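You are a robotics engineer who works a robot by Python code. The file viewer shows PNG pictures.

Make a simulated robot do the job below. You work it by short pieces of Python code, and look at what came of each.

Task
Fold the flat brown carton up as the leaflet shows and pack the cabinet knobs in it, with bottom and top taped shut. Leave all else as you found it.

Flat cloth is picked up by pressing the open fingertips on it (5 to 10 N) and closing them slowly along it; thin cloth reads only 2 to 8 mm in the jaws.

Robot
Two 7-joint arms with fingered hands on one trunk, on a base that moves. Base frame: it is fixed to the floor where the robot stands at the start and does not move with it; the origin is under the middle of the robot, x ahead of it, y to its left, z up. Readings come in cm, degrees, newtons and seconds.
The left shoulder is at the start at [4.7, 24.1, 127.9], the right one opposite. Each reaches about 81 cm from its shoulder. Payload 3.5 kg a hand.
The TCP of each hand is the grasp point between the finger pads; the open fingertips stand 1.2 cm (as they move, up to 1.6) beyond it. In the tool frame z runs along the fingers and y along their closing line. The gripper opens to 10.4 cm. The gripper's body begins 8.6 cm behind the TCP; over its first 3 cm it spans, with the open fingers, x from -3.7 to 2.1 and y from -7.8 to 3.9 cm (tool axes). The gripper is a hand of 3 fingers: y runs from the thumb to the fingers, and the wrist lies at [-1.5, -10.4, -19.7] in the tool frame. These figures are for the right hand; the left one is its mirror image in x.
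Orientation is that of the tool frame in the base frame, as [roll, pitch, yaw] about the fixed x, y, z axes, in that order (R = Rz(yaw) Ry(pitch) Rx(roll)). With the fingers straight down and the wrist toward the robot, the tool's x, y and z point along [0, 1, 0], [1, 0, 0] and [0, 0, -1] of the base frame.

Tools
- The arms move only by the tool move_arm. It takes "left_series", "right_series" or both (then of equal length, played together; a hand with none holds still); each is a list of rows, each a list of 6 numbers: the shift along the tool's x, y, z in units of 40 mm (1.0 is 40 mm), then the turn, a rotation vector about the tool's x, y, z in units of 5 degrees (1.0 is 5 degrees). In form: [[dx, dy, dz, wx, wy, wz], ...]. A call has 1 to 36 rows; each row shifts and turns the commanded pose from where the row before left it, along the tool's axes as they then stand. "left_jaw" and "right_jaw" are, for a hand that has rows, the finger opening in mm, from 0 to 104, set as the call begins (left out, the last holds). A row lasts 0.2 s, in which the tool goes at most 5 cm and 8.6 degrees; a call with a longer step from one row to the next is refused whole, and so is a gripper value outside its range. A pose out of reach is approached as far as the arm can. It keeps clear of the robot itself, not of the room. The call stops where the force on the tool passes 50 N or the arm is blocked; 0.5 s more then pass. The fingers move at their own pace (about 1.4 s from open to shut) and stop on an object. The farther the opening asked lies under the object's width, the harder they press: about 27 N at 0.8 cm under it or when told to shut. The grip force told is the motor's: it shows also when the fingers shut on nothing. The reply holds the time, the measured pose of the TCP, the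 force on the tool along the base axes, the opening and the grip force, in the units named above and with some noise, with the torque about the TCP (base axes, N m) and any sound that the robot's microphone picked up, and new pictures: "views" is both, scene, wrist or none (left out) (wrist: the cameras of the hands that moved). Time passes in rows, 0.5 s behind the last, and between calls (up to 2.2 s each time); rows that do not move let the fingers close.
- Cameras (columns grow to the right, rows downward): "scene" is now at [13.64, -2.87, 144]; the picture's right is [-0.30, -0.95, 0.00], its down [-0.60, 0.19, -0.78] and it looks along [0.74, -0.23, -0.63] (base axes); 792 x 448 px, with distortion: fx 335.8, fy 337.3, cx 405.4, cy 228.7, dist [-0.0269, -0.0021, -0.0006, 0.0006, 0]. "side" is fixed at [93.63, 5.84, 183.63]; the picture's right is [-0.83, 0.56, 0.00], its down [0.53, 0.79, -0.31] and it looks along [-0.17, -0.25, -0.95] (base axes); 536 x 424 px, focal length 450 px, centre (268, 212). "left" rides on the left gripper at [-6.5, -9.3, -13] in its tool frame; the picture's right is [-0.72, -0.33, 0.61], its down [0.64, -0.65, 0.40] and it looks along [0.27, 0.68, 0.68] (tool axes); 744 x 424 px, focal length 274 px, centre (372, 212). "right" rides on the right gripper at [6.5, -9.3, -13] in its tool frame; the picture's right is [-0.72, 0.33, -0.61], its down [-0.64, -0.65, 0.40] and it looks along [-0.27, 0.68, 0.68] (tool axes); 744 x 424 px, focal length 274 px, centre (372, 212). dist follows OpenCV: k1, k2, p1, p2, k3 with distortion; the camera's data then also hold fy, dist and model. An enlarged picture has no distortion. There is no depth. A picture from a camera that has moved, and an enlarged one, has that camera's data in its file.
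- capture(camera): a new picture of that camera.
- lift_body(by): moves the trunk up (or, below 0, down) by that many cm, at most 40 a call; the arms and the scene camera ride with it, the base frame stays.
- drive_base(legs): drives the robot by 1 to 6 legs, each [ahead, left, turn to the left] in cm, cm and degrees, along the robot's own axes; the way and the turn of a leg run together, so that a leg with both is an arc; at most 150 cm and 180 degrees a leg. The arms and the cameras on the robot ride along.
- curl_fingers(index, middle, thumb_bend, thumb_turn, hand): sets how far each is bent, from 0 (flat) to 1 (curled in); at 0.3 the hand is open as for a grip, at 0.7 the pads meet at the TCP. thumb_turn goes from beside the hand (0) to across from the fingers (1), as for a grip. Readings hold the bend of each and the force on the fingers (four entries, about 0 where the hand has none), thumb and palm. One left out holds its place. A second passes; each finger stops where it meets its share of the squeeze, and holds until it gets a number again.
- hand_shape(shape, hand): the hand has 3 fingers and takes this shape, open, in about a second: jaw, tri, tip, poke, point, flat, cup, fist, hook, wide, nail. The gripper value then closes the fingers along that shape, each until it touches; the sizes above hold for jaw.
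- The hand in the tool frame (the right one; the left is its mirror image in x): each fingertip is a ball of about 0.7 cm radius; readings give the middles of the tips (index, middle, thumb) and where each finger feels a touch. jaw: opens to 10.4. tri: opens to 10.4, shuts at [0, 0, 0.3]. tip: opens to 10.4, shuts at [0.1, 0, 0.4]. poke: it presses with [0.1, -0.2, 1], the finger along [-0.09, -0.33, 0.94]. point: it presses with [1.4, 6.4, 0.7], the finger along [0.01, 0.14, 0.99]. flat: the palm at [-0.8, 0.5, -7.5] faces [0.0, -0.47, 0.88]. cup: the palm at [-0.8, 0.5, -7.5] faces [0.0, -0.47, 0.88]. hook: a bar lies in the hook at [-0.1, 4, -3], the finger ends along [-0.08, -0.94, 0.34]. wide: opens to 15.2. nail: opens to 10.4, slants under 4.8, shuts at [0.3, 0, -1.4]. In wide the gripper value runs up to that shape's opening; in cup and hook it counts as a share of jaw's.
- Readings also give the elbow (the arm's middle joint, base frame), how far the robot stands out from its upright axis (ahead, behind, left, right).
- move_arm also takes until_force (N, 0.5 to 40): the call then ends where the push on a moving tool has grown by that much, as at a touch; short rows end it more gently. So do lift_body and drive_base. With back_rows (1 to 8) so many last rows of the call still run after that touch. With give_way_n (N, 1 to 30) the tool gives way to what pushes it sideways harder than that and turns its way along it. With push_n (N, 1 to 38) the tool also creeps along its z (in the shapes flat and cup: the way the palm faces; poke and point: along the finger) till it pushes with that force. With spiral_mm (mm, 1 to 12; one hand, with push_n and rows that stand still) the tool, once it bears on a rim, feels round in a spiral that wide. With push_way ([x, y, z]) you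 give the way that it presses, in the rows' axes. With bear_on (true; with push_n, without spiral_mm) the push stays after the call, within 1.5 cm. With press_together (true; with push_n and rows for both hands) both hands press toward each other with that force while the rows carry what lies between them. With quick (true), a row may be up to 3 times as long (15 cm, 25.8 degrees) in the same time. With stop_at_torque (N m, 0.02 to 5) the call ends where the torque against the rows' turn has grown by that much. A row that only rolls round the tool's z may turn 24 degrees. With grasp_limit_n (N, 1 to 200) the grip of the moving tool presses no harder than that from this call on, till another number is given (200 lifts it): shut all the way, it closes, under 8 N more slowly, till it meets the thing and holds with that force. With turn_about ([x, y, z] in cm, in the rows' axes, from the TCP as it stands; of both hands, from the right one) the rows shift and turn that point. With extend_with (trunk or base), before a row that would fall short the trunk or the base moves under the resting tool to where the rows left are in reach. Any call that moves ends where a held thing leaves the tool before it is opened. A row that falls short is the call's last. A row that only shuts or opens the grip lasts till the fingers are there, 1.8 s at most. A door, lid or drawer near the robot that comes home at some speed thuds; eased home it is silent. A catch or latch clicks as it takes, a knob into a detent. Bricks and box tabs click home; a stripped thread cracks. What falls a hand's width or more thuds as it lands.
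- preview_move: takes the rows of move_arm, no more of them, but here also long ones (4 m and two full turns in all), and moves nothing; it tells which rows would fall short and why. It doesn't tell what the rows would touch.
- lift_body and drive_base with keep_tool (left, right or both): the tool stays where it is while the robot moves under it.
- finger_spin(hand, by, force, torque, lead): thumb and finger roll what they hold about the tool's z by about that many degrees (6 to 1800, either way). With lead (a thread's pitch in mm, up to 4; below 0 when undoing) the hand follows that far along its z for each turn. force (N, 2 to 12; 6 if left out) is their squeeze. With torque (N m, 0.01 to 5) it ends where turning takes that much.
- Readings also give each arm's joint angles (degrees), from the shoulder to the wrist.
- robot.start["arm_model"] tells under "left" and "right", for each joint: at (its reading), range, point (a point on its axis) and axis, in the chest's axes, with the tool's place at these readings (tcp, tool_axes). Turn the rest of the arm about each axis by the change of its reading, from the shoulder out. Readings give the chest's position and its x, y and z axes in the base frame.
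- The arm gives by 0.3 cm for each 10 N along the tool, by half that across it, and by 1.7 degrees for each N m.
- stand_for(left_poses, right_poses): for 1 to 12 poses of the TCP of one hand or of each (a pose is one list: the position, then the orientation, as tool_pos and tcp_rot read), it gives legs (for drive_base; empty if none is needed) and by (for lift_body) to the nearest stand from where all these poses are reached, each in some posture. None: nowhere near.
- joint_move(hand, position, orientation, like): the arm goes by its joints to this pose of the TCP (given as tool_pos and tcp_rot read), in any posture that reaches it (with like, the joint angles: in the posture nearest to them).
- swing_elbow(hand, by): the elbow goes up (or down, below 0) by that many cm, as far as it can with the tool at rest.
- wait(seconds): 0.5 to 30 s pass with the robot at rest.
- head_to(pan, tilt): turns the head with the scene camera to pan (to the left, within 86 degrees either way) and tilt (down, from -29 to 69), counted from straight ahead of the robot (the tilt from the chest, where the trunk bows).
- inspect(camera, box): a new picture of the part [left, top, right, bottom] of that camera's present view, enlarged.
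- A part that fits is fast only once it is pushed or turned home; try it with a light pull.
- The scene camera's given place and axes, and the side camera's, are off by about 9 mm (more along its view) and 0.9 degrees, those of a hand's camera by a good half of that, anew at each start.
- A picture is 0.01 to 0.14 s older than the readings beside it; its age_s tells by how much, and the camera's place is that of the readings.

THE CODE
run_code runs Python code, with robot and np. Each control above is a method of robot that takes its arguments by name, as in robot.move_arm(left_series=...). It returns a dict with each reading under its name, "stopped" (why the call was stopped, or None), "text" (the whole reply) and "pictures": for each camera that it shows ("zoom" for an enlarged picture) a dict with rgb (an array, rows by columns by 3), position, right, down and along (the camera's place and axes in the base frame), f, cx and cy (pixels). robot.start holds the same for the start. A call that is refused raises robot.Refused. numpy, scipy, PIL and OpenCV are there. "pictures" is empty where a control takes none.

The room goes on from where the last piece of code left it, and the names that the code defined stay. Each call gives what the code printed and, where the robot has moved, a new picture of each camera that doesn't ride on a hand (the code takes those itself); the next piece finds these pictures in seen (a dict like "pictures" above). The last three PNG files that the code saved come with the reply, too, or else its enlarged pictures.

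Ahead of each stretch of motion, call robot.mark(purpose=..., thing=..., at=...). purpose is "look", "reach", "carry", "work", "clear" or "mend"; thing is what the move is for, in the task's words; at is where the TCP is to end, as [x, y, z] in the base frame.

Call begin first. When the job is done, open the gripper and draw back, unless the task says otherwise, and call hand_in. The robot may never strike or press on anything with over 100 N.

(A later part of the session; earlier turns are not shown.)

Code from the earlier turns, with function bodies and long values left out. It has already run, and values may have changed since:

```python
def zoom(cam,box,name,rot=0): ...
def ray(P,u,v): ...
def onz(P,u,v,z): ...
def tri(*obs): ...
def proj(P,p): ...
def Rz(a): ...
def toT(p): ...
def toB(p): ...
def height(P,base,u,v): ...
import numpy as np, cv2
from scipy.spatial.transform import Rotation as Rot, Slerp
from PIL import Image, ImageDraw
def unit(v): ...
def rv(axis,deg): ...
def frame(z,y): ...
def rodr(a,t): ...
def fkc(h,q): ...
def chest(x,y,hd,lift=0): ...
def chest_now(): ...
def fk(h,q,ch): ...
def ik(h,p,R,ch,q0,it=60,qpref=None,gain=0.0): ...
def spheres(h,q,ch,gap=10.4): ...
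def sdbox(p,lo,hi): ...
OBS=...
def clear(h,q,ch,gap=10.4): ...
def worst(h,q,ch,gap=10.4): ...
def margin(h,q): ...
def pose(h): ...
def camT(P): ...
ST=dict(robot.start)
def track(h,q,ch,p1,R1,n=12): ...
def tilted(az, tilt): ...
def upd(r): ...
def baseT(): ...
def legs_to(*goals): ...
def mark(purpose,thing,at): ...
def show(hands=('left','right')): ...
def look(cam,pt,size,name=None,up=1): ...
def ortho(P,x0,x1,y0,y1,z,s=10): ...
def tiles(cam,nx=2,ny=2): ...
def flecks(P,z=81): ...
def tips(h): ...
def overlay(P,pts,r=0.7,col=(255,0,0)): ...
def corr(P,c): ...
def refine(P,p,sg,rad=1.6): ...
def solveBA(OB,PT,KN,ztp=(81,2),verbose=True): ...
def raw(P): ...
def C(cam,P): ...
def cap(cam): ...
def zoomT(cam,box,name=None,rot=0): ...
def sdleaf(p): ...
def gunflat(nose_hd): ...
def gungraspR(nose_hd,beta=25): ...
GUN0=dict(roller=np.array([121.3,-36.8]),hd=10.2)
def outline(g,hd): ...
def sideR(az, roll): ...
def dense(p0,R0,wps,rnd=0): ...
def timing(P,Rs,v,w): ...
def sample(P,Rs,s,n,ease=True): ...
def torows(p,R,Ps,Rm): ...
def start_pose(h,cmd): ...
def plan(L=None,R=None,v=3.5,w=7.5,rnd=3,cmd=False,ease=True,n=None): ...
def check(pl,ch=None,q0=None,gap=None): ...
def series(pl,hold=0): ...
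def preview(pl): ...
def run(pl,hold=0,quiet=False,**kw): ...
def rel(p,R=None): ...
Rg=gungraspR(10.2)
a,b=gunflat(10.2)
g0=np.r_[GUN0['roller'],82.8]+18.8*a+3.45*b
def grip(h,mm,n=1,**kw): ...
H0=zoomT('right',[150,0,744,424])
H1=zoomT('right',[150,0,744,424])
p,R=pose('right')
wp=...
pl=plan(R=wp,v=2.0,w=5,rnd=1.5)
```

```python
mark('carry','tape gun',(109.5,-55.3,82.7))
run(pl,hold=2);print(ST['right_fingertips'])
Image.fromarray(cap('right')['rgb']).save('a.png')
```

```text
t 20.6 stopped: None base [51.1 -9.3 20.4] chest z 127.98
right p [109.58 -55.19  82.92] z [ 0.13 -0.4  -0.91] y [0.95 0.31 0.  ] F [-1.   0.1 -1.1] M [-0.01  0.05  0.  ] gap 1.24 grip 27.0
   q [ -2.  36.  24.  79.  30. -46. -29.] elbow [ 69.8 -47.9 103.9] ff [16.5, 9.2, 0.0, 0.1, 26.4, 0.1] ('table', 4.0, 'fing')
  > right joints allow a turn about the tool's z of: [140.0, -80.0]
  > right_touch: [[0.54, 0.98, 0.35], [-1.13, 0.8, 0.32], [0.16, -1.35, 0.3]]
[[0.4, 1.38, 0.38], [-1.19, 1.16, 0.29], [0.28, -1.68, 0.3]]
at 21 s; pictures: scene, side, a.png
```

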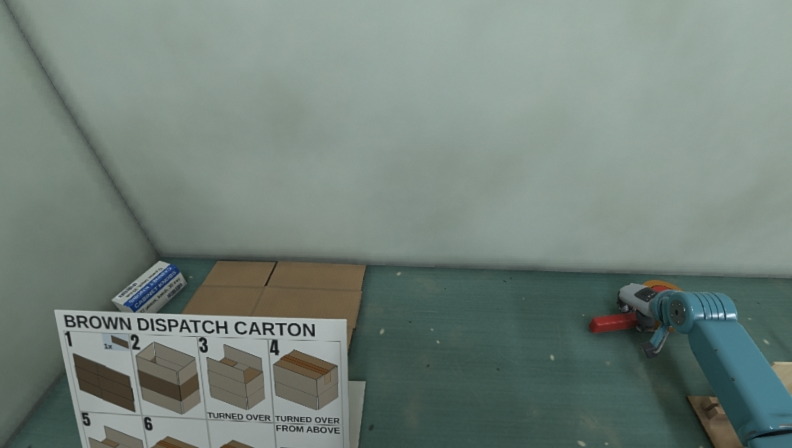

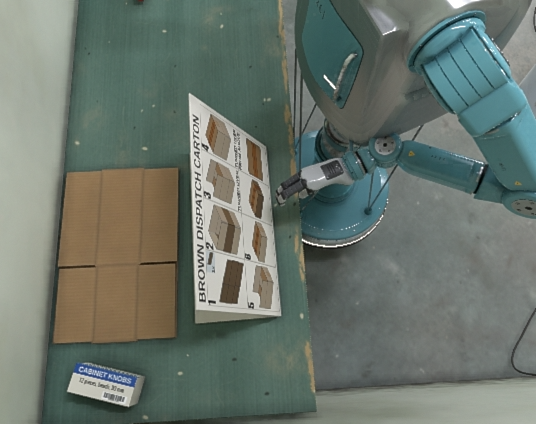

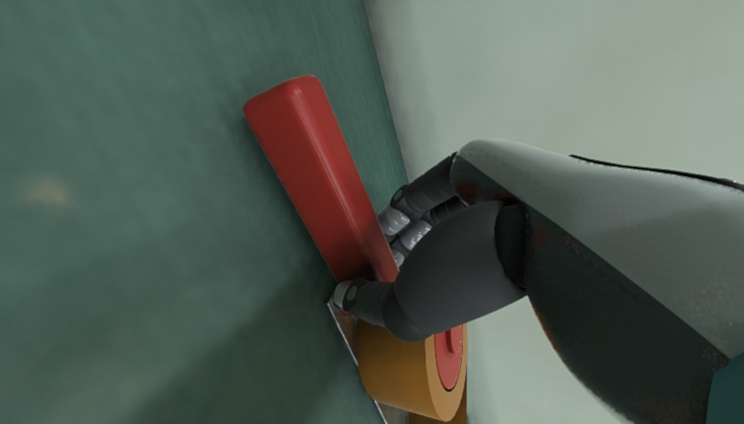

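```python
def tipsT(gap,h='right'):
    g=gap/2+.72;zz=np.interp(gap,[0,2,5,8,10.4],[.4,.45,.5,.45,.35]);s=1 if h=='right' else -1
    return np.array([[.62*s,g,zz-.03],[-1.1*s,g,zz+.04],[0,-g,.27]])
T8=tipsT(8.0)
Rd=sideR(8,28)
for _ in range(3):
    w=T8@Rd.T;ang=np.degrees(np.arctan2(w[1,2]-w[2,2],9.4));Rd=rv(np.cross([0,0,1],Rd[:,1]),ang)@Rd
w=T8@Rd.T;print(w)
pd=np.array([110.8,9.0,81.3+.7])-(w[1]+w[2])/2;print(pd,pd+w)
p,R=pose('right')
wp=[(p+[0,0,6],R),((107,-35,92),None),((pd[0],-5,89),Rd),(pd+[0,0,4],Rd),(pd+[0,0,1.2],Rd)]
wp[1]=((107,-35,92),Slerp([0,1],Rot.from_matrix([R,Rd]))(.45).as_matrix())
pl=plan(R=wp,v=4,w=8);q=check(pl,gap=8);preview(pl);print(clear('right',q['right'],chest_now(),8))
```

```text
[[ 4.56  1.39  0.27]
 [ 4.83 -0.07 -0.59]
 [-4.66 -0.53 -0.59]]
[110.71   9.3   82.59] [[115.28  10.69  82.87]
 [115.55   9.23  82.  ]
 [106.05   8.77  82.  ]]
right 20 rows; ik err 0.01 worst ('leaf', 4.1, 'fore', 19) q [ 34. -14.  -2.  57.  -2. -39.  25.] elbow [ 76.8 -16.9 103.8]
every row is in reach
right fingertips at the last pose, as now bent (base frame): [[101.6, -48.3, 83.6], [101.0, -49.6, 83.0], [98.8, -47.3, 83.5]]
{'table': (5.2, 'fing'), 'leaf': (4.1, 'fore'), 'wallL': (54.8, 'fing'), 'wallB': (8.7, 'fing'), 'rack': (37.2, 'upper')}
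at 21 s; pictures: scene, side
```

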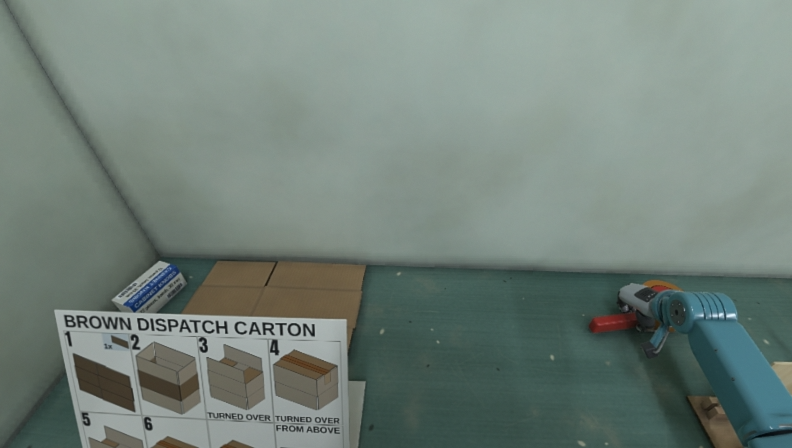

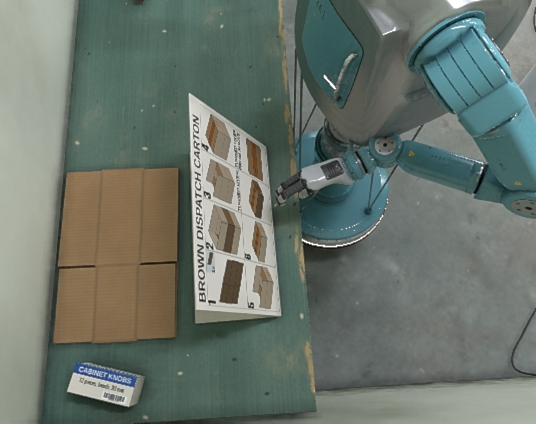

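```python
mark('clear','tape gun',p+[0,0,6])
grip('right',50)
p,R=pose('right');wp[0]=(p+[0,0,6],R)
mark('reach','flat brown carton',pd)
pl=plan(R=wp,v=4,w=8);run(pl,right_jaw=80);print(tips('right'))
```

```text
t 26.7 stopped: None base [51.1 -9.3 20.4] chest z 128.09
right p [111.03   9.37  83.93] z [-0.    0.48 -0.88] y [0.99 0.14 0.07] F [ 0.  -0.8  0.4] M [-0.03 -0.01 -0.03] gap 8.07 grip 0.1
   q [ 40.   1. -35.  55.   9. -37.  54.] elbow [ 81.8 -22.5 104.9] ff [0.1, 0.1, 0.0, 0.0, 0.1, 0.0] ('leaf', 4.8, 'wrist')
  > right joints allow a turn about the tool's z of: [50.0, -20.0]
[[115.64  10.8   84.2 ]
 [115.84   9.27  83.36]
 [106.27   8.84  83.31]]
at 27 s; pictures: scene, side
```

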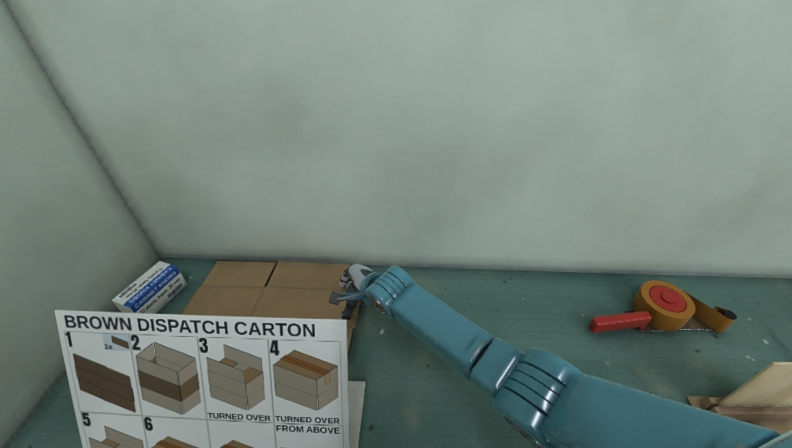

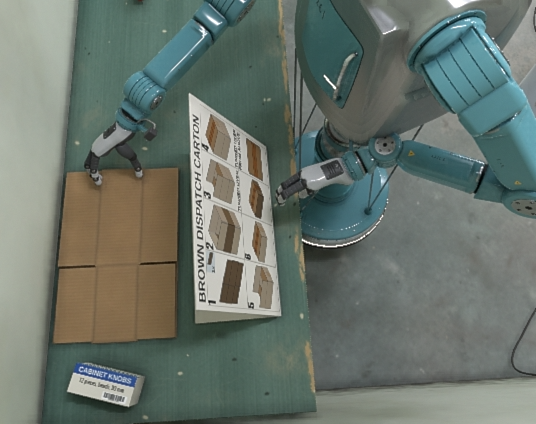

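```python
p,R=pose('right')
Hh0=cap('right')
mark('reach','flat brown carton',p-[0,0,2])
pl=plan(R=[(p-[0.2,0.2,2.6],R)],v=.35,ease=False);run(pl,until_force=4);print(tips('right'))
Image.fromarray(np.vstack([Hh0['rgb'],cap('right')['rgb']])).save('a.png')
```

```text
t 28.6 stopped: stopped in row 7 (right hand): the force on the tool changed by as much as was asked; the commanded pose now lies on the row's line, as far along as the tool got base [51.1 -9.3 20.4] chest z 128.08
right p [110.86   9.11  82.31] z [-0.    0.48 -0.88] y [0.99 0.14 0.07] F [ 0.5 -0.7  0.2] M [0.01 0.01 0.  ] gap 8.06 grip 0.2
   q [ 40.   1. -35.  52.   9. -34.  54.] elbow [ 81.5 -22.1 104.4] ff [0.1, 0.0, 0.1, 0.0, 0.4, 0.0] ('table', 3.7, 'fing')
  > right joints allow a turn about the tool's z of: [50.0, -20.0]
  > stopped in row 7 (right hand): the force on the tool changed by as much as was asked; the commanded pose now lies on the row's line, as far along as the tool got
  > right_touch: [-, -, [-0.49, -5.27, 1.05]]
[[115.48  10.53  82.57]
 [115.67   8.99  81.73]
 [106.09   8.59  81.7 ]]
at 29 s; pictures: scene, side, a.png
```

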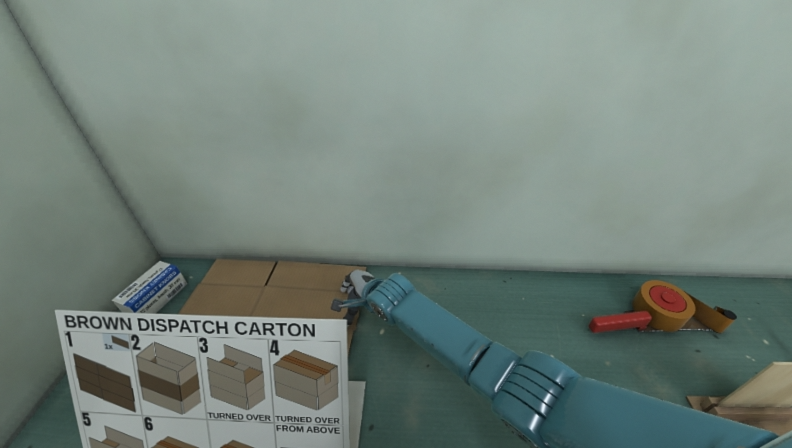

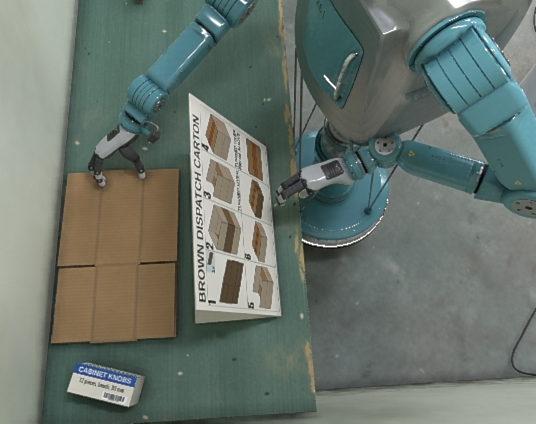

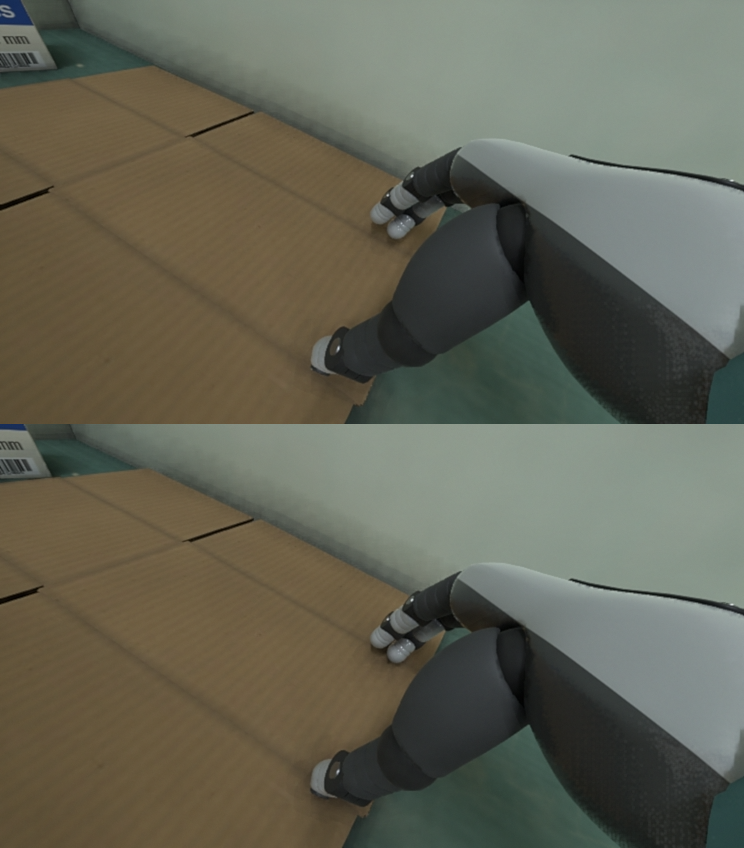

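```python
p,R=pose('right')
def way(R,d): return [float(x) for x in R.T@unit(d)]
mark('carry','flat brown carton',p+[-.5,-14,0])
pl=plan(R=[(p+[0,0,-.1],R),(p+[-.5,-14,-.1],R)],v=1.2,rnd=0)
s=series(pl);s['right_series']=[[0.]*6]*3+s['right_series']
upd(robot.move_arm(**s,push_n=6,push_way=way(R,(0,0,-1))));show(('right',));print(tips('right'))
```

```text
t 32.3 stopped: None base [51.1 -9.3 20.4] chest z 128.09
right p [110.21  -4.89  81.45] z [-0.    0.48 -0.88] y [0.99 0.14 0.07] F [2.  1.7 5.7] M [ 0.    0.2  -0.03] gap 7.1 grip 2.1
   q [ 26.  22. -32.  75.  24. -36.  46.] elbow [ 79.4 -34.4 102.4] ff [0.0, 0.3, 0.1, 0.0, 6.2, 0.0] ('table', 2.9, 'fing')
  > right joints allow a turn about the tool's z of: [100.0, -20.0]
  > right_touch: [-, -, [-0.12, -3.98, 1.2]]
[[114.33  -3.48  81.61]
 [114.69  -5.    80.88]
 [106.5   -4.89  81.  ]]
at 32 s; pictures: scene, side
```

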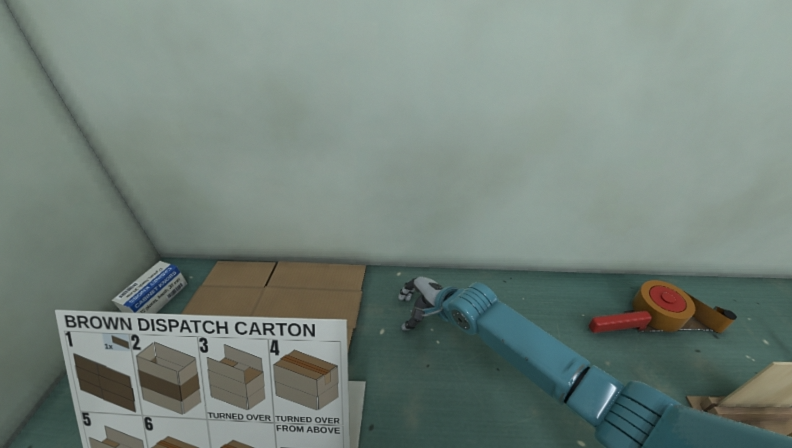

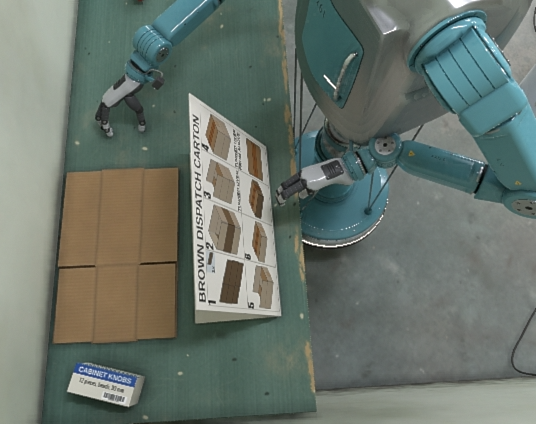

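```python
p,R=pose('right')
Rn=tilted(52,15)
mark('mend','flat brown carton',(104,-3,89))
pl=plan(R=[(p+[0,0,3],R),((103,-3,89),Rn)],v=3,w=8);check(pl);run(pl)
upd(robot.hand_shape(shape='flat',hand='right'));show(('right',));print(ST['right_fingertips'],ST['right_bend'],tips('right'))
look('side',pose('right')[0]+[0,0,4],36,'a.png',up=1.5);Image.fromarray(cap('right')['rgb']).save('b.png')
```

```text
right 8 rows; ik err 0.0 worst ('table', 4.3, 'fing', 0) q [ 32.  36. -49. 102.  27. -43.  21.] elbow [ 81.7 -40.6 106.1]
t 34.9 stopped: None base [51.1 -9.3 20.4] chest z 128.09
right p [102.96  -2.88  88.43] z [ 0.16  0.2  -0.97] y [0.59 0.76 0.26] F [-0.5 -0.1  0.2] M [ 0.04 -0.   -0.02] gap 7.91 grip 0.0
   q [ 31.  36. -49. 101.  27. -42.  20.] elbow [ 81.3 -40.1 105.7] ff [0.0, 0.1, 0.0, 0.0, 0.0, 0.1] ('leaf', 8.1, 'cam')
  > right joints allow a turn about the tool's z of: [100.0, -190.0]
t 35.8 stopped: None base [51.1 -9.3 20.4] chest z 128.09
right p [102.95  -2.86  88.45] z [ 0.16  0.2  -0.97] y [0.59 0.76 0.26] F [ 0.3 -0.3  0.2] M [-0.01 -0.03 -0.02] gap 9.6 grip 0.0
   q [ 31.  36. -49. 101.  27. -42.  20.] elbow [ 81.3 -40.1 105.7] ff [0.0, 0.0, 0.0, 0.1, 0.0, 0.0] ('leaf', 8.1, 'cam')
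[[1.1, 9.06, -1.82], [-1.1, 10.34, -1.59], [4.74, 5.2, -4.51]] [0.05, 0.03, 0.34, 0.11] [[107.18   4.36  92.52]
 [109.71   4.03  92.63]
 [101.58   3.13  94.11]]
at 36 s; pictures: scene, side, a.png, b.png
```

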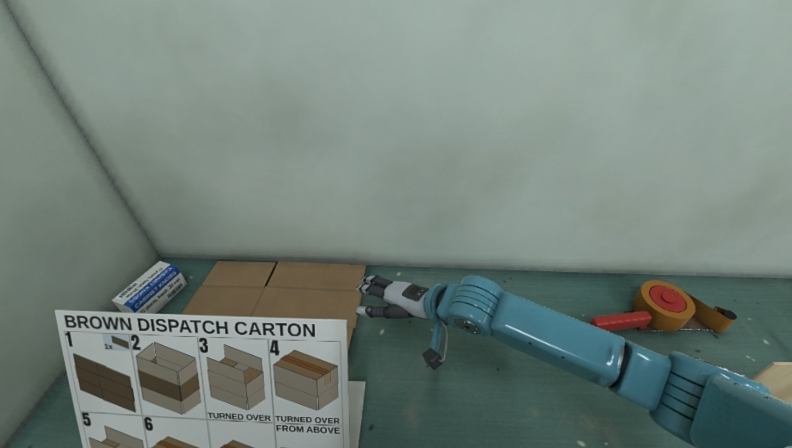

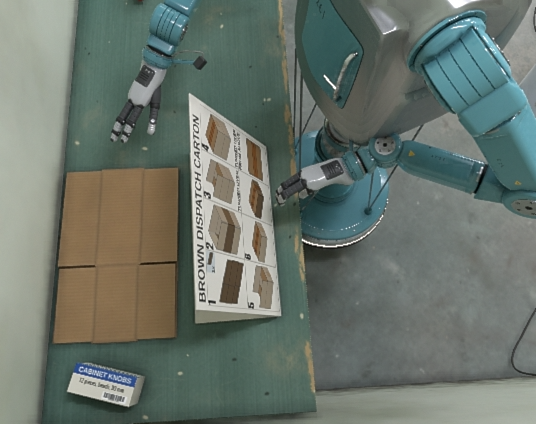

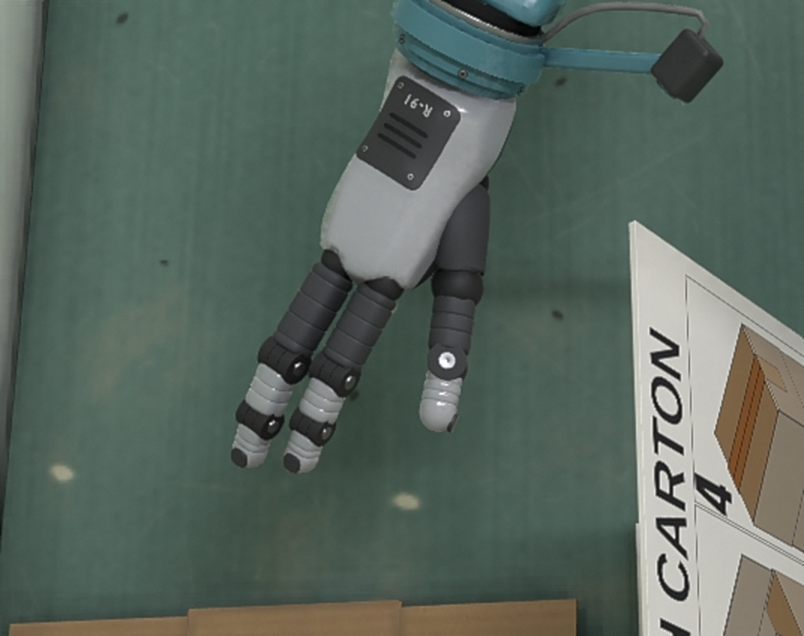

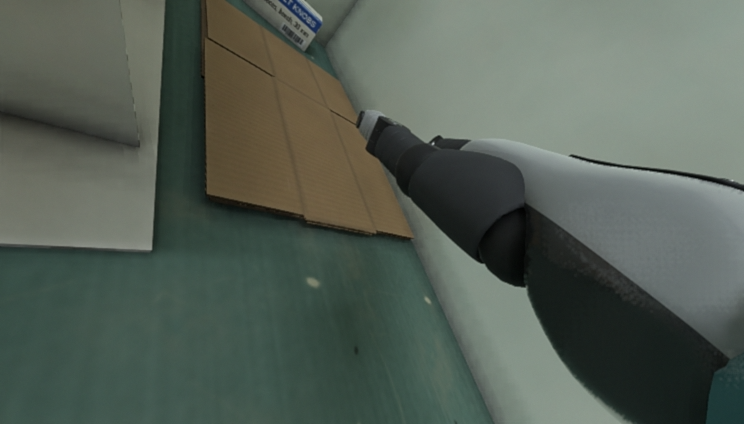

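```python
def tipsL(h): return np.array(ST[h+'_fingertips'])
Rf=tilted(52,8);tl_=tipsL('right');w=tl_@Rf.T;print(w)
pf=np.array([111,13,81.55])-(w[0]+w[1])/2
pl=plan(R=[(pf+[0,0,5],Rf),(pf+[0,0,1.3],Rf)],v=3);check(pl)
mark('reach','flat brown carton',pf)
run(pl,quiet=True)
p,R=pose('right')
run(plan(R=[(p-[0,0,2.2],R)],v=.4,ease=False),until_force=3);print(tips('right'))
p,R=pose('right')
mark('carry','flat brown carton',p+[-.2,-5,0])
pl=plan(R=[(p+[-.2,-5,0],R)],v=1.0,rnd=0)
s=series(pl);s['right_series']=[[0.]*6]*2+s['right_series']
upd(robot.move_arm(**s,push_n=5,push_way=way(R,(0,0,-1))));show(('right',));print(tips('right'))
```

```text
[[ 4.5   7.55  3.06]
 [ 7.03  7.22  3.01]
 [-0.95  6.48  5.19]]
right 6 rows; ik err 0.0 worst ('leaf', -1.3, 'cam', 5) q [ 41.  14. -56.  65.  28. -36.  13.] elbow [ 83.2 -28.1 104.9]
t 39.8 stopped: stopped in row 6 (right hand): the force on the tool changed by as much as was asked; the commanded pose now lies on the row's line, as far along as the tool got base [51.1 -9.3 20.4] chest z 128.09
right p [105.41   5.71  77.89] z [ 0.09  0.12 -0.99] y [0.61 0.78 0.15] F [-0.   0.7  2.5] M [ 0.17 -0.18 -0.01] gap 0.0 grip 0.1
   q [ 41.  12. -56.  60.  29. -31.  11.] elbow [ 82.9 -27.3 104.7] ff [0.0, 2.2, 0.0, 0.1, 0.1, 0.0] ('leaf', -1.2, 'cam')
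  > right joints allow a turn about the tool's z of: [70.0, -10.0]
  > stopped in row 6 (right hand): the force on the tool changed by as much as was asked; the commanded pose now lies on the row's line, as far along as the tool got
  > right_touch: [-, [-1.11, 10.62, -1.44], -]
[[110.16  13.68  81.74]
 [112.66  13.09  81.42]
 [105.22  12.12  83.48]]
t 42.1 stopped: None base [51.1 -9.3 20.4] chest z 128.09
right p [105.33   0.79  77.59] z [ 0.1   0.13 -0.99] y [0.6  0.78 0.16] F [-1.3  1.6  5. ] M [ 0.29 -0.37  0.14] gap 0.0 grip 0.1
   q [ 37.  21. -56.  68.  32. -30.   9.] elbow [ 82.3 -31.8 104.4] ff [0.0, 4.4, 0.1, 0.0, 0.0, 0.0] ('table', -0.5, 'fing')
  > right joints allow a turn about the tool's z of: [70.0, -10.0]
  > right_touch: [-, [-0.98, 10.61, -1.49], -]
[[110.02   8.76  81.52]
 [112.42   8.25  81.25]
 [105.08   7.16  83.22]]
at 42 s; pictures: scene, side
```

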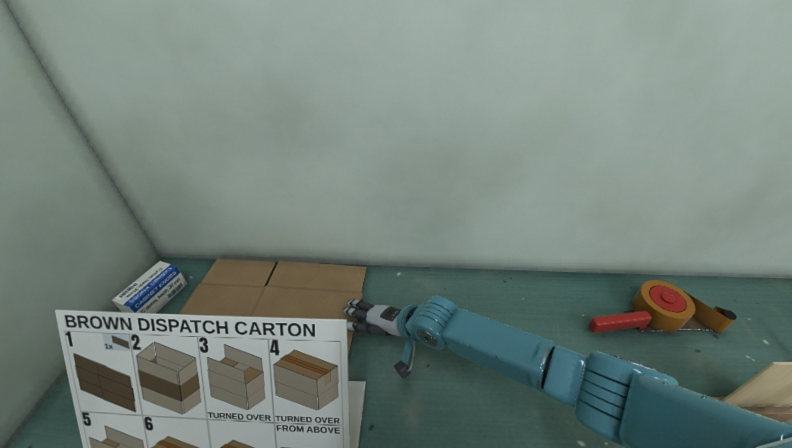

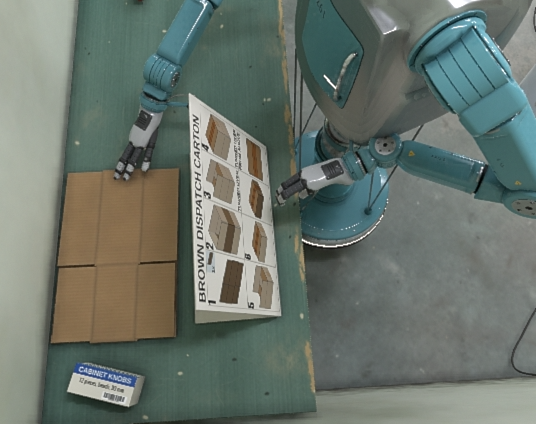

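```python
Pr=cap('right');Image.fromarray(Pr['rgb']).save('a.png')
K3=look('side',(111,26,81),62,'b.png',up=2)
Pb=dict(Pr)
pp=np.array([102.95,-2.86,88.45]);Rp=frame((0.16,0.2,-0.97),(0.59,0.76,0.26));p,R=pose('right')
M=Rp@R.T;Pb['position']=pp+M@(Pr['position']-p)
for k in('right','down','along'): Pb[k]=M@Pr[k]
b=onz(Pb,138,146,80.5);print(b,onz(Pb,0,112,80.5),height(Pb,b,118,0),onz(Pb,152,248,80.5),onz(Pb,0,245,80.5))
```

```text
[93.   10.46 80.5 ] [87.19 10.1  80.5 ] [90.38 10.39 89.47] [94.31  2.38 80.5 ] [88.95  1.98 80.5 ]
at 42 s; pictures: a.png, b.png
```

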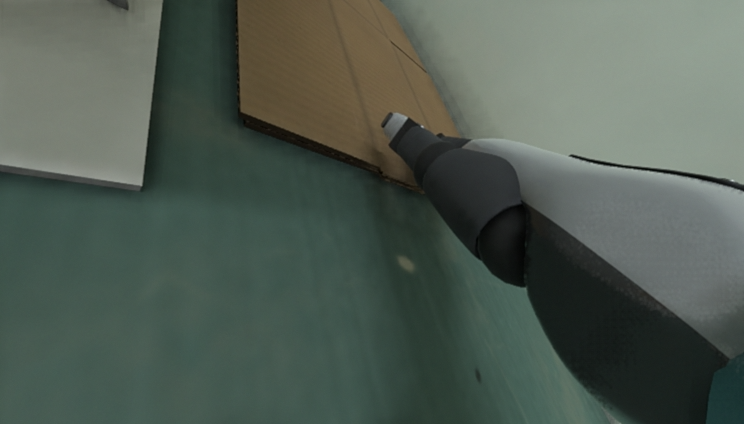

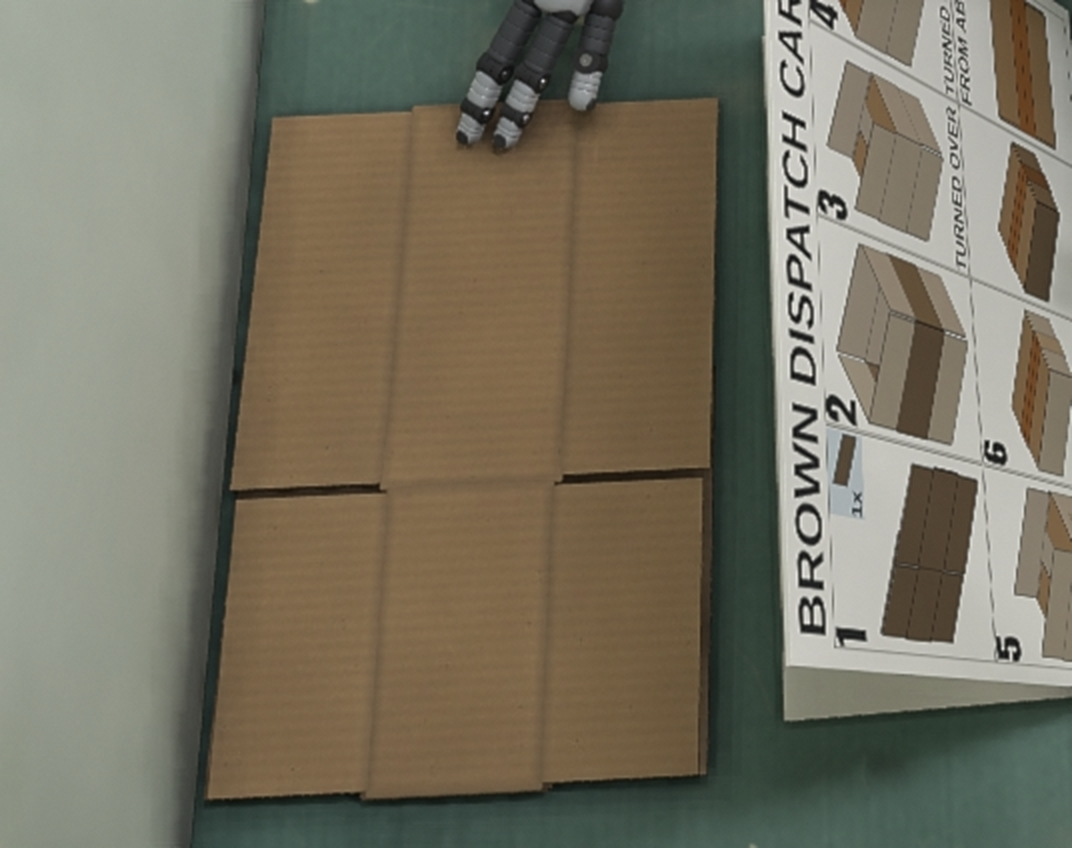

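```python
def sdprism(p,V,y0,y1):
    x=p[[0,2]];ds=[];ins=True;n=len(V)
    for i in range(n):
        a,b=V[i],V[(i+1)%n];t=np.clip((x-a)@(b-a)/((b-a)@(b-a)),0,1);ds.append(np.linalg.norm(x-a-t*(b-a)))
        if (b-a)[0]*(x-a)[1]-(b-a)[1]*(x-a)[0]>0: ins=False
    d2=-min(ds) if ins else min(ds);dy=max(y0-p[1],p[1]-y1)
    return np.hypot(max(d2,0),max(dy,0))+min(max(d2,dy),0)
VB=np.array([[74.5,80.2],[89.9,106.7],[90.7,106.2],[75.4,80.2]]);VG=np.array([[75,80.2],[87.3,101],[93.2,80.2]])
OBS['leaf']=lambda p:min(sdprism(p,VB,1.9,45),sdprism(p,VG,10,36.5),sdbox(p,(75,2,80),(94.4,44,80.6)))
_sph=spheres
def spheres(h,q,ch,gap=10.4):
    o=_sph(h,q,ch,gap)
    if ST[h+'_shape'] in('flat','cup','hook'): o=[s for s in o if s[0] not in('fing','thumb')]
    return o
MT=np.array([-1.1,10.34,-1.59])
def flatR(az,tilt,roll):
    d=np.array([np.cos(np.radians(az)),np.sin(np.radians(az)),0]);return rv(d,roll)@tilted(az,tilt)
q0=np.array(ST['right_joint angles']);res=[]
for st in [(51.1,-9.3,20.4,-8),(52,-4,25,0),(52,-1,30,0),(52,-4,28,-5),(52,-6,35,0)]:
    ch=chest(*st)
    for az in (65,75,85):
        for tl in (0,10):
            for ro in (8,20):
                R=flatR(az,tl,ro);p=np.array([104.7,29.8,81.5])-R@MT
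                q,e=track('right',q0,ch,p,R,6)
                if e<.05: c=worst('right',q,ch);res.append((c[1],st,az,tl,ro,c,q.round()))
for r in sorted(res,key=lambda r:-r[0])[:14]: print(r)
```

```text
(4.7, (52, -4, 28, -5), 85, 0, 8, ('leaf', 4.7, 'fore'), array([ 58.,  11., -64.,  49.,  78., -50., -33.]))
(4.6, (52, -4, 28, -5), 75, 0, 20, ('table', 4.6, 'palm'), array([ 55.,  11., -59.,  50.,  80., -51., -23.]))
(4.5, (52, -6, 35, 0), 75, 0, 20, ('leaf', 4.5, 'fore'), array([ 51.,  13., -58.,  43.,  84., -44., -28.]))
(4.3, (52, -6, 35, 0), 85, 0, 8, ('leaf', 4.3, 'fore'), array([ 54.,  13., -63.,  43.,  81., -43., -37.]))
(4.2, (52, -1, 30, 0), 75, 0, 20, ('leaf', 4.2, 'fore'), array([ 50.,  15., -60.,  49.,  85., -46., -30.]))
(4.0, (52, -1, 30, 0), 85, 0, 8, ('leaf', 4.0, 'fore'), array([ 53.,  16., -65.,  49.,  82., -45., -38.]))
(3.1, (52, -1, 30, 0), 85, 10, 8, ('table', 3.1, 'palm'), array([ 48.,  17., -63.,  48.,  96., -35., -54.]))
(3.1, (52, -1, 30, 0), 85, 10, 20, ('table', 3.1, 'palm'), array([ 52.,   9., -56.,  28., 107., -49., -66.]))
(3.1, (52, -4, 28, -5), 85, 10, 8, ('table', 3.1, 'palm'), array([ 53.,  13., -64.,  51.,  88., -39., -43.]))
(3.1, (52, -4, 28, -5), 85, 10, 20, ('table', 3.1, 'palm'), array([ 56.,   7., -57.,  34., 100., -50., -54.]))
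(3.1, (52, -6, 35, 0), 85, 10, 8, ('table', 3.1, 'palm'), array([ 49.,  15., -61.,  43.,  95., -34., -53.]))
(2.9, (52, -4, 28, -5), 85, 0, 20, ('leaf', 2.9, 'fore'), array([ 63.,   1., -58.,  22.,  94., -59., -51.]))
(2.5, (52, -6, 35, 0), 85, 10, 20, ('leaf', 2.5, 'fore'), array([ 56.,   3., -51.,  11., 109., -49., -73.]))
(2.3, (52, -1, 30, 0), 85, 0, 20, ('leaf', 2.3, 'fore'), array([ 58.,   5., -59.,  21.,  98., -56., -58.]))
at 42 s; pictures: none, as the robot has not moved
```

```python
Rs_=flatR(80,0,12);ps=np.array([104.5,29.8,81.5])-Rs_@MT
st=(52,-1,30);M=Rz(np.radians(st[2])).T
prel,Rrel=rel(M@(ps+[0,0,3.5]-[st[0],st[1],0]),M@Rs_)
p,R=pose('right');pl=plan(R=[(p+[0,0,3],R),(prel,Rrel)],v=2.5,w=6);q=check(pl);print(prel+Rrel@MT)
b0=baseT()
for t in (0,.33,.66,1): print(worst('right',q['right'],chest(*(b0+(np.array(st)-b0)*t))),worst('left',ST['left_joint angles'],chest(*(b0+(np.array(st)-b0)*t)),5.5))
q2,e=track('right',q['right'],chest(*st),ps+[-1.5,-48,0],Rs_);print(q2.round(),e,worst('right',q2,chest(*st)),clear('right',q2,chest(*st)))
```

```text
right 7 rows; ik err 0.0 worst ('table', 3.6, 'palm', 0) q [ 52.  20. -61.  61.  76. -49. -24.] elbow [ 87.4 -29.5 109.3]
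[108.03  12.23  85.  ]
('table', 8.3, 'palm') ('leaf', 7.9, 'fing')
('leaf', 7.1, 'cam') ('leaf', 9.0, 'fing')
('leaf', 6.6, 'cam') ('leaf', 10.1, 'fing')
('leaf', 4.4, 'fore') ('table', 11.0, 'thumb')
[ -1.  75. -37.  74. 138. -49. -93.] 0.0038770318554687136 ('table', 4.7, 'palm') {'table': (4.7, 'palm'), 'leaf': (27.9, 'palm'), 'wallL': (79.0, 'upper'), 'wallB': (16.5, 'wrist'), 'rack': (17.7, 'fore')}
at 42 s; pictures: none, as the robot has not moved
```

```python
mark('reach','flat brown carton',ps)
run(pl,quiet=True)
upd(robot.drive_base(legs=legs_to(st)));show();print(tips('right'))
K3=look('side',(108,24,81),50,'a.png',up=2)
```

```text
t 45.3 stopped: None base [52.4 -0.3 29.6] chest z 128.03
left p [66.51 30.03 89.16] z [ 0.5   0.28 -0.82] y [0.71 0.4  0.57] F [-0.3  0.9 -0.1] M [ 0.01 -0.01 -0.03] gap 5.42 grip 0.1
   q [-36.  37. -35. 132. -75. -47.  88.] elbow [ 23.3  30.2 107.2] ff [0.1, 0.0, 0.1, 0.0, 0.0, 0.0] ('table', 10.8, 'thumb')
right p [101.43  19.83  83.7 ] z [-0.21  0.02 -0.98] y [ 0.18  0.98 -0.02] F [-0.8  0.4  0.2] M [-0.03  0.01 -0.02] gap 0.0 grip 0.0
   q [ 51.  19. -59.  60.  74. -51. -24.] elbow [ 91.1 -14.4 109.1] ff [0.0, 0.0, 0.0, 0.0, 0.0, 0.1] ('leaf', 4.0, 'fore')
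[[102.54  29.52  86.12]
 [104.73  30.04  85.11]
 [ 99.53  26.1   89.14]]
at 45 s; pictures: scene, side, a.png
```

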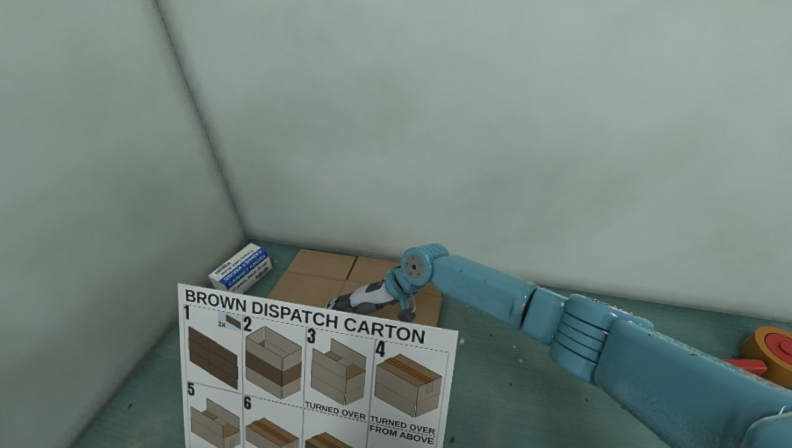

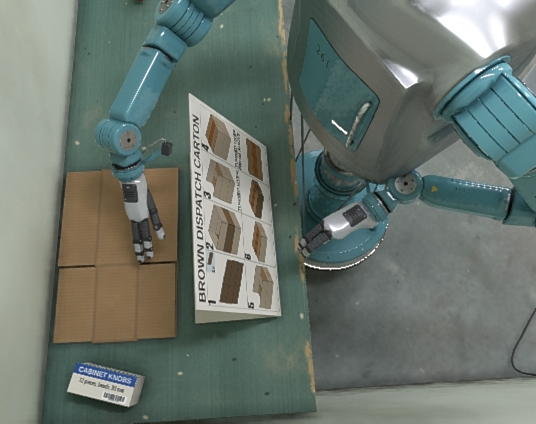

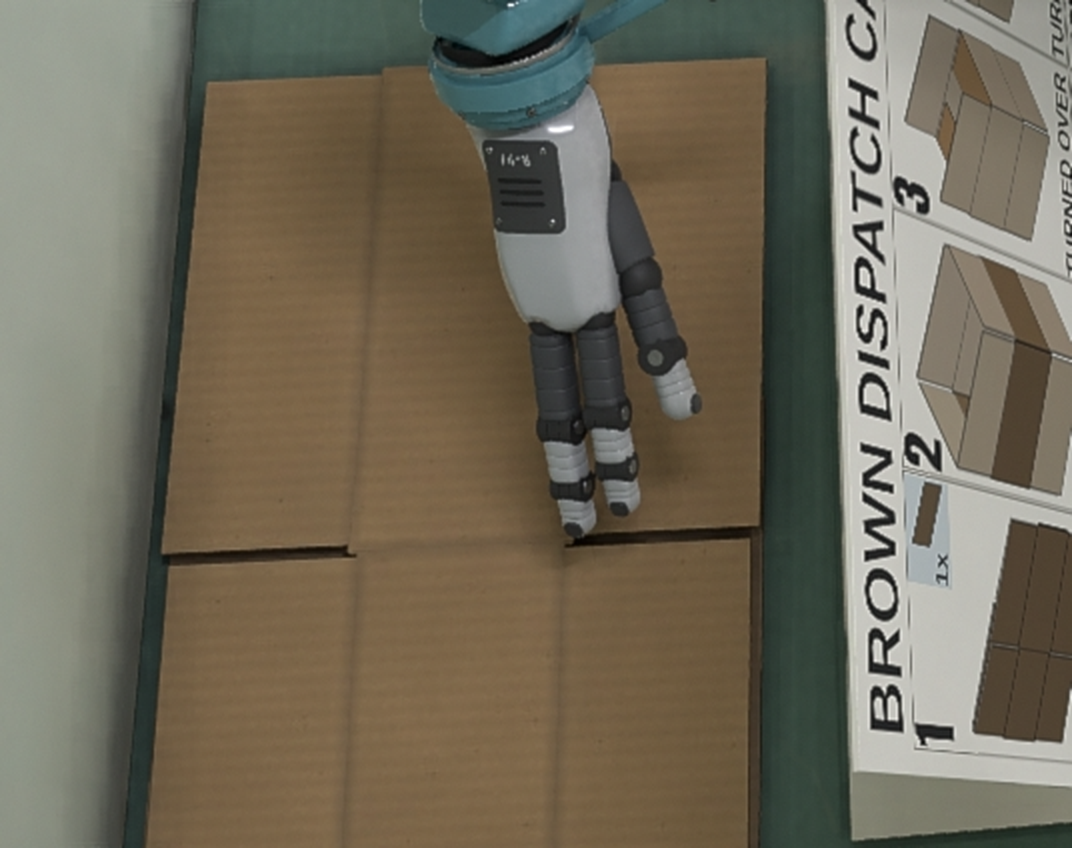

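```python
p,R=pose('right');t=tips('right')[1]
mark('reach','flat brown carton',p+[0,.5,-3.6])
tgt=p+np.array([104.4,30.5,82.6])-t
run(plan(R=[(tgt,R)],v=1.5,rnd=0),quiet=True)
p,R=pose('right');run(plan(R=[(p-[0,0,2.0],R)],v=.4,ease=False),until_force=2.5);print(tips('right'))
p,R=pose('right')
mark('carry','flat brown carton',p+[-.3,-8,0])
pl=plan(R=[(p+[-.3,-8,0],R)],v=1.0,rnd=0)
upd(robot.move_arm(**series(pl),push_n=4,push_way=way(R,(0,0,-1))));show(('right',));print(tips('right'))
K3=look('side',(108,20,81),62,'a.png',up=2)
```

```text
t 47.8 stopped: stopped in row 4 (right hand): the force on the tool changed by as much as was asked; the commanded pose now lies on the row's line, as far along as the tool got base [52.4 -0.2 29.6] chest z 128.09
right p [101.1   20.26  80.24] z [-0.21  0.02 -0.98] y [ 0.18  0.98 -0.02] F [ 0.4 -0.3  1.2] M [ 0.14 -0.04 -0.01] gap 0.0 grip 0.0
   q [ 50.  15. -58.  52.  75. -48. -30.] elbow [ 89.7 -12.6 108.4] ff [0.0, 1.3, 0.0, 0.1, 0.0, 0.0] ('leaf', 3.2, 'fore')
  > right joints allow a turn about the tool's z of: [110.0, -20.0]
  > stopped in row 4 (right hand): the force on the tool changed by as much as was asked; the commanded pose now lies on the row's line, as far along as the tool got
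  > right_touch: [-, [-1.11, 10.92, -1.56], -]
[[102.19  29.94  82.71]
 [104.41  30.59  81.86]
 [ 99.17  26.5   85.7 ]]
t 50.3 stopped: None base [52.4 -0.2 29.6] chest z 128.09
right p [100.81  12.38  80.06] z [-0.21  0.03 -0.98] y [ 0.17  0.98 -0.  ] F [0.3 3.3 4.5] M [ 0.39 -0.2   0.08] gap 0.0 grip 0.1
   q [ 42.  29. -56.  70.  76. -48. -29.] elbow [ 89.7 -21.2 107.2] ff [0.1, 4.6, 0.1, 0.1, 0.1, 0.0] ('table', 4.6, 'palm')
  > right joints allow a turn about the tool's z of: [140.0, -40.0]
  > right_touch: [-, [-1.1, 10.56, -1.53], -]
[[101.88  22.03  82.65]
 [104.05  22.6   81.82]
 [ 98.86  18.55  85.59]]
at 50 s; pictures: scene, side, a.png
```

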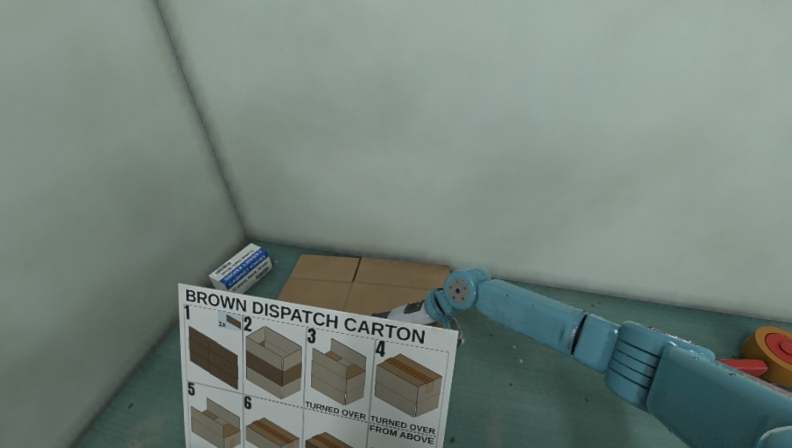

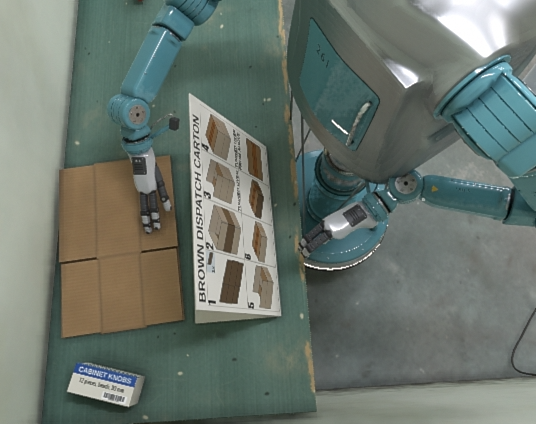

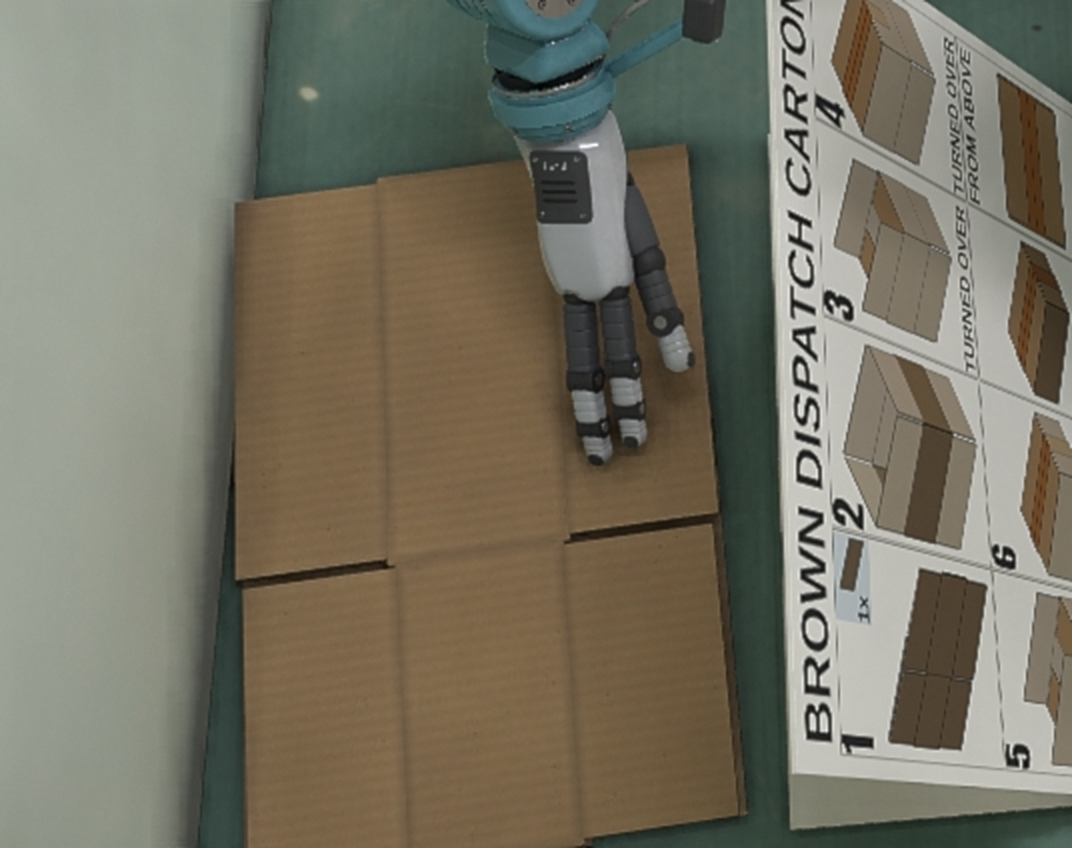

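```python
for n,uv in dict(fs_in=(386,565),fs_out=(238,583),fr=(235,204),nr=(686,145),ns_out=(717,518)).items(): print(n,onz(K3,*uv,81.3))
IT=np.array([1.1,9.06,-1.82])
q0=np.array(ST['right_joint angles']);b0=baseT()
for lf in (0,-5):
  for az,tl,ro in [(62,8,0),(62,12,0),(70,5,8),(55,10,5)]:
    R=flatR(az,tl,ro);p=np.array([118.3,28.6,81.9])-R@(MT+IT)/2
    ch=chest(*b0,lf);q,e=track('right',q0,ch,p,R,6);print(lf,az,tl,ro,q.round(),round(e,2),clear('right',q,ch)['leaf'],(R@(MT-IT)).round(2))
```

```text
fs_in [116.12  27.92  81.3 ]
fs_out [124.38  28.46  81.3 ]
fr [126.5    5.16  81.3 ]
nr [99.43  2.87 81.3 ]
ns_out [97.48 26.31 81.3 ]
0 62 8 0 [ 54.   6. -51.  25.  73. -26. -40.] 0.01 (2.4, 'fore') [ 2.55  0.11 -0.05]
0 62 12 0 [ 53.   5. -46.  22.  82. -23. -54.] 0.01 (2.2, 'fore') [2.55 0.11 0.04]
0 70 5 8 [ 61.   4. -57.  12. 101. -36. -63.] 2.02 (3.2, 'fore') [ 2.47  0.48 -0.42]
0 55 10 5 [ 51.   8. -52.  33.  64. -23. -21.] 0.0 (2.5, 'fore') [ 2.54 -0.19 -0.2 ]
-5 62 8 0 [ 53.  16. -55.  48.  58. -34. -14.] 0.0 (6.0, 'fore') [ 2.55  0.11 -0.05]
-5 62 12 0 [ 51.  16. -53.  48.  60. -29. -18.] 0.0 (6.5, 'fore') [2.55 0.11 0.04]
-5 70 5 8 [ 64.   5. -47.  14.  87. -44. -56.] 0.24 (3.0, 'fore') [ 2.47  0.48 -0.42]
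-5 55 10 5 [ 50.  16. -53.  52.  49. -32.   0.] 0.0 (6.0, 'fore') [ 2.54 -0.19 -0.2 ]
at 50 s; pictures: none, as the robot has not moved
```

```python
Rf=flatR(59,9,0);pf=np.array([118.3,28.9,81.9])-Rf@(MT+IT)/2
p,R=pose('right')
pl=plan(R=[(p+[0,0,2.2],R),(pf+[0,0,2.6],Rf),(pf+[0,0,1.2],Rf)],v=2.5,w=6,rnd=1);check(pl);preview(pl)
mark('mend','flat brown carton',pf)
run(pl,quiet=True)
p,R=pose('right');t=tips('right')[:2].mean(0);print(t)
run(plan(R=[(p+[118.3-t[0],28.9-t[1],-.6],R),(p+[118.3-t[0],28.9-t[1],-2.4],R)],v=.4,ease=False,rnd=0),until_force=2.5);print(tips('right'))
p,R=pose('right')
mark('carry','flat brown carton',p+[0,-9,0])
pl=plan(R=[(p+[0,-9,0],R)],v=1.0,rnd=0)
upd(robot.move_arm(**series(pl),push_n=4,push_way=way(R,(0,0,-1))));show(('right',));print(tips('right'))
K3=look('side',(108,15,81),62,'a.png',up=2)
```

```text
right 9 rows; ik err 0.0 worst ('leaf', 2.2, 'fore', 8) q [ 53.   8. -53.  32.  64. -25. -25.] elbow [ 89.5  -8.9 109.5]
every row is in reach
right fingertips at the last pose, as now bent (base frame): [[115.9, -34.2, 83.3], [117.8, -35.6, 82.9], [110.8, -33.6, 84.9]]
[118.54  29.01  82.99]
t 54.3 stopped: stopped in row 6 (right hand): the force on the tool changed by as much as was asked; the commanded pose now lies on the row's line, as far along as the tool got base [52.4 -0.2 29.6] chest z 128.09
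right p [113.53  20.56  78.24] z [ 0.08  0.13 -0.99] y [0.51 0.85 0.15] F [-0.2 -2.3  1.6] M [ 0.21 -0.16 -0.01] gap 0.0 grip 0.0
   q [ 55.   2. -47.  19.  73. -23. -42.] elbow [ 88.9  -6.1 110.3] ff [0.1, 2.6, 0.1, 0.0, 0.1, 0.1] ('leaf', 0.6, 'fore')
  > right joints allow a turn about the tool's z of: [0.0, 0.0]
  > stopped in row 6 (right hand): the force on the tool changed by as much as was asked; the commanded pose now lies on the row's line, as far along as the tool got
  > right_touch: [-, [-1.01, 10.69, -1.54], -]
[[117.26  29.05  82.1 ]
 [119.73  28.82  81.93]
 [112.54  26.92  83.81]]
t 56.8 stopped: None base [52.4 -0.2 29.6] chest z 128.09
right p [113.61  11.72  77.98] z [ 0.09  0.13 -0.99] y [0.51 0.85 0.16] F [-0.5  2.   3.5] M [ 0.25 -0.23  0.12] gap 0.0 grip 0.0
   q [ 42.  24. -50.  53.  62. -27. -22.] elbow [ 89.3 -18.7 106.5] ff [0.0, 4.8, 0.0, 0.0, 0.1, 0.1] ('table', 3.0, 'palm')
  > right joints allow a turn about the tool's z of: [0.0, 0.0]
  > right_touch: [-, [-1.04, 10.41, -1.7], -]
[[117.28  20.22  81.88]
 [119.68  20.05  81.62]
 [112.56  18.06  83.57]]
at 57 s; pictures: scene, side, a.png
```

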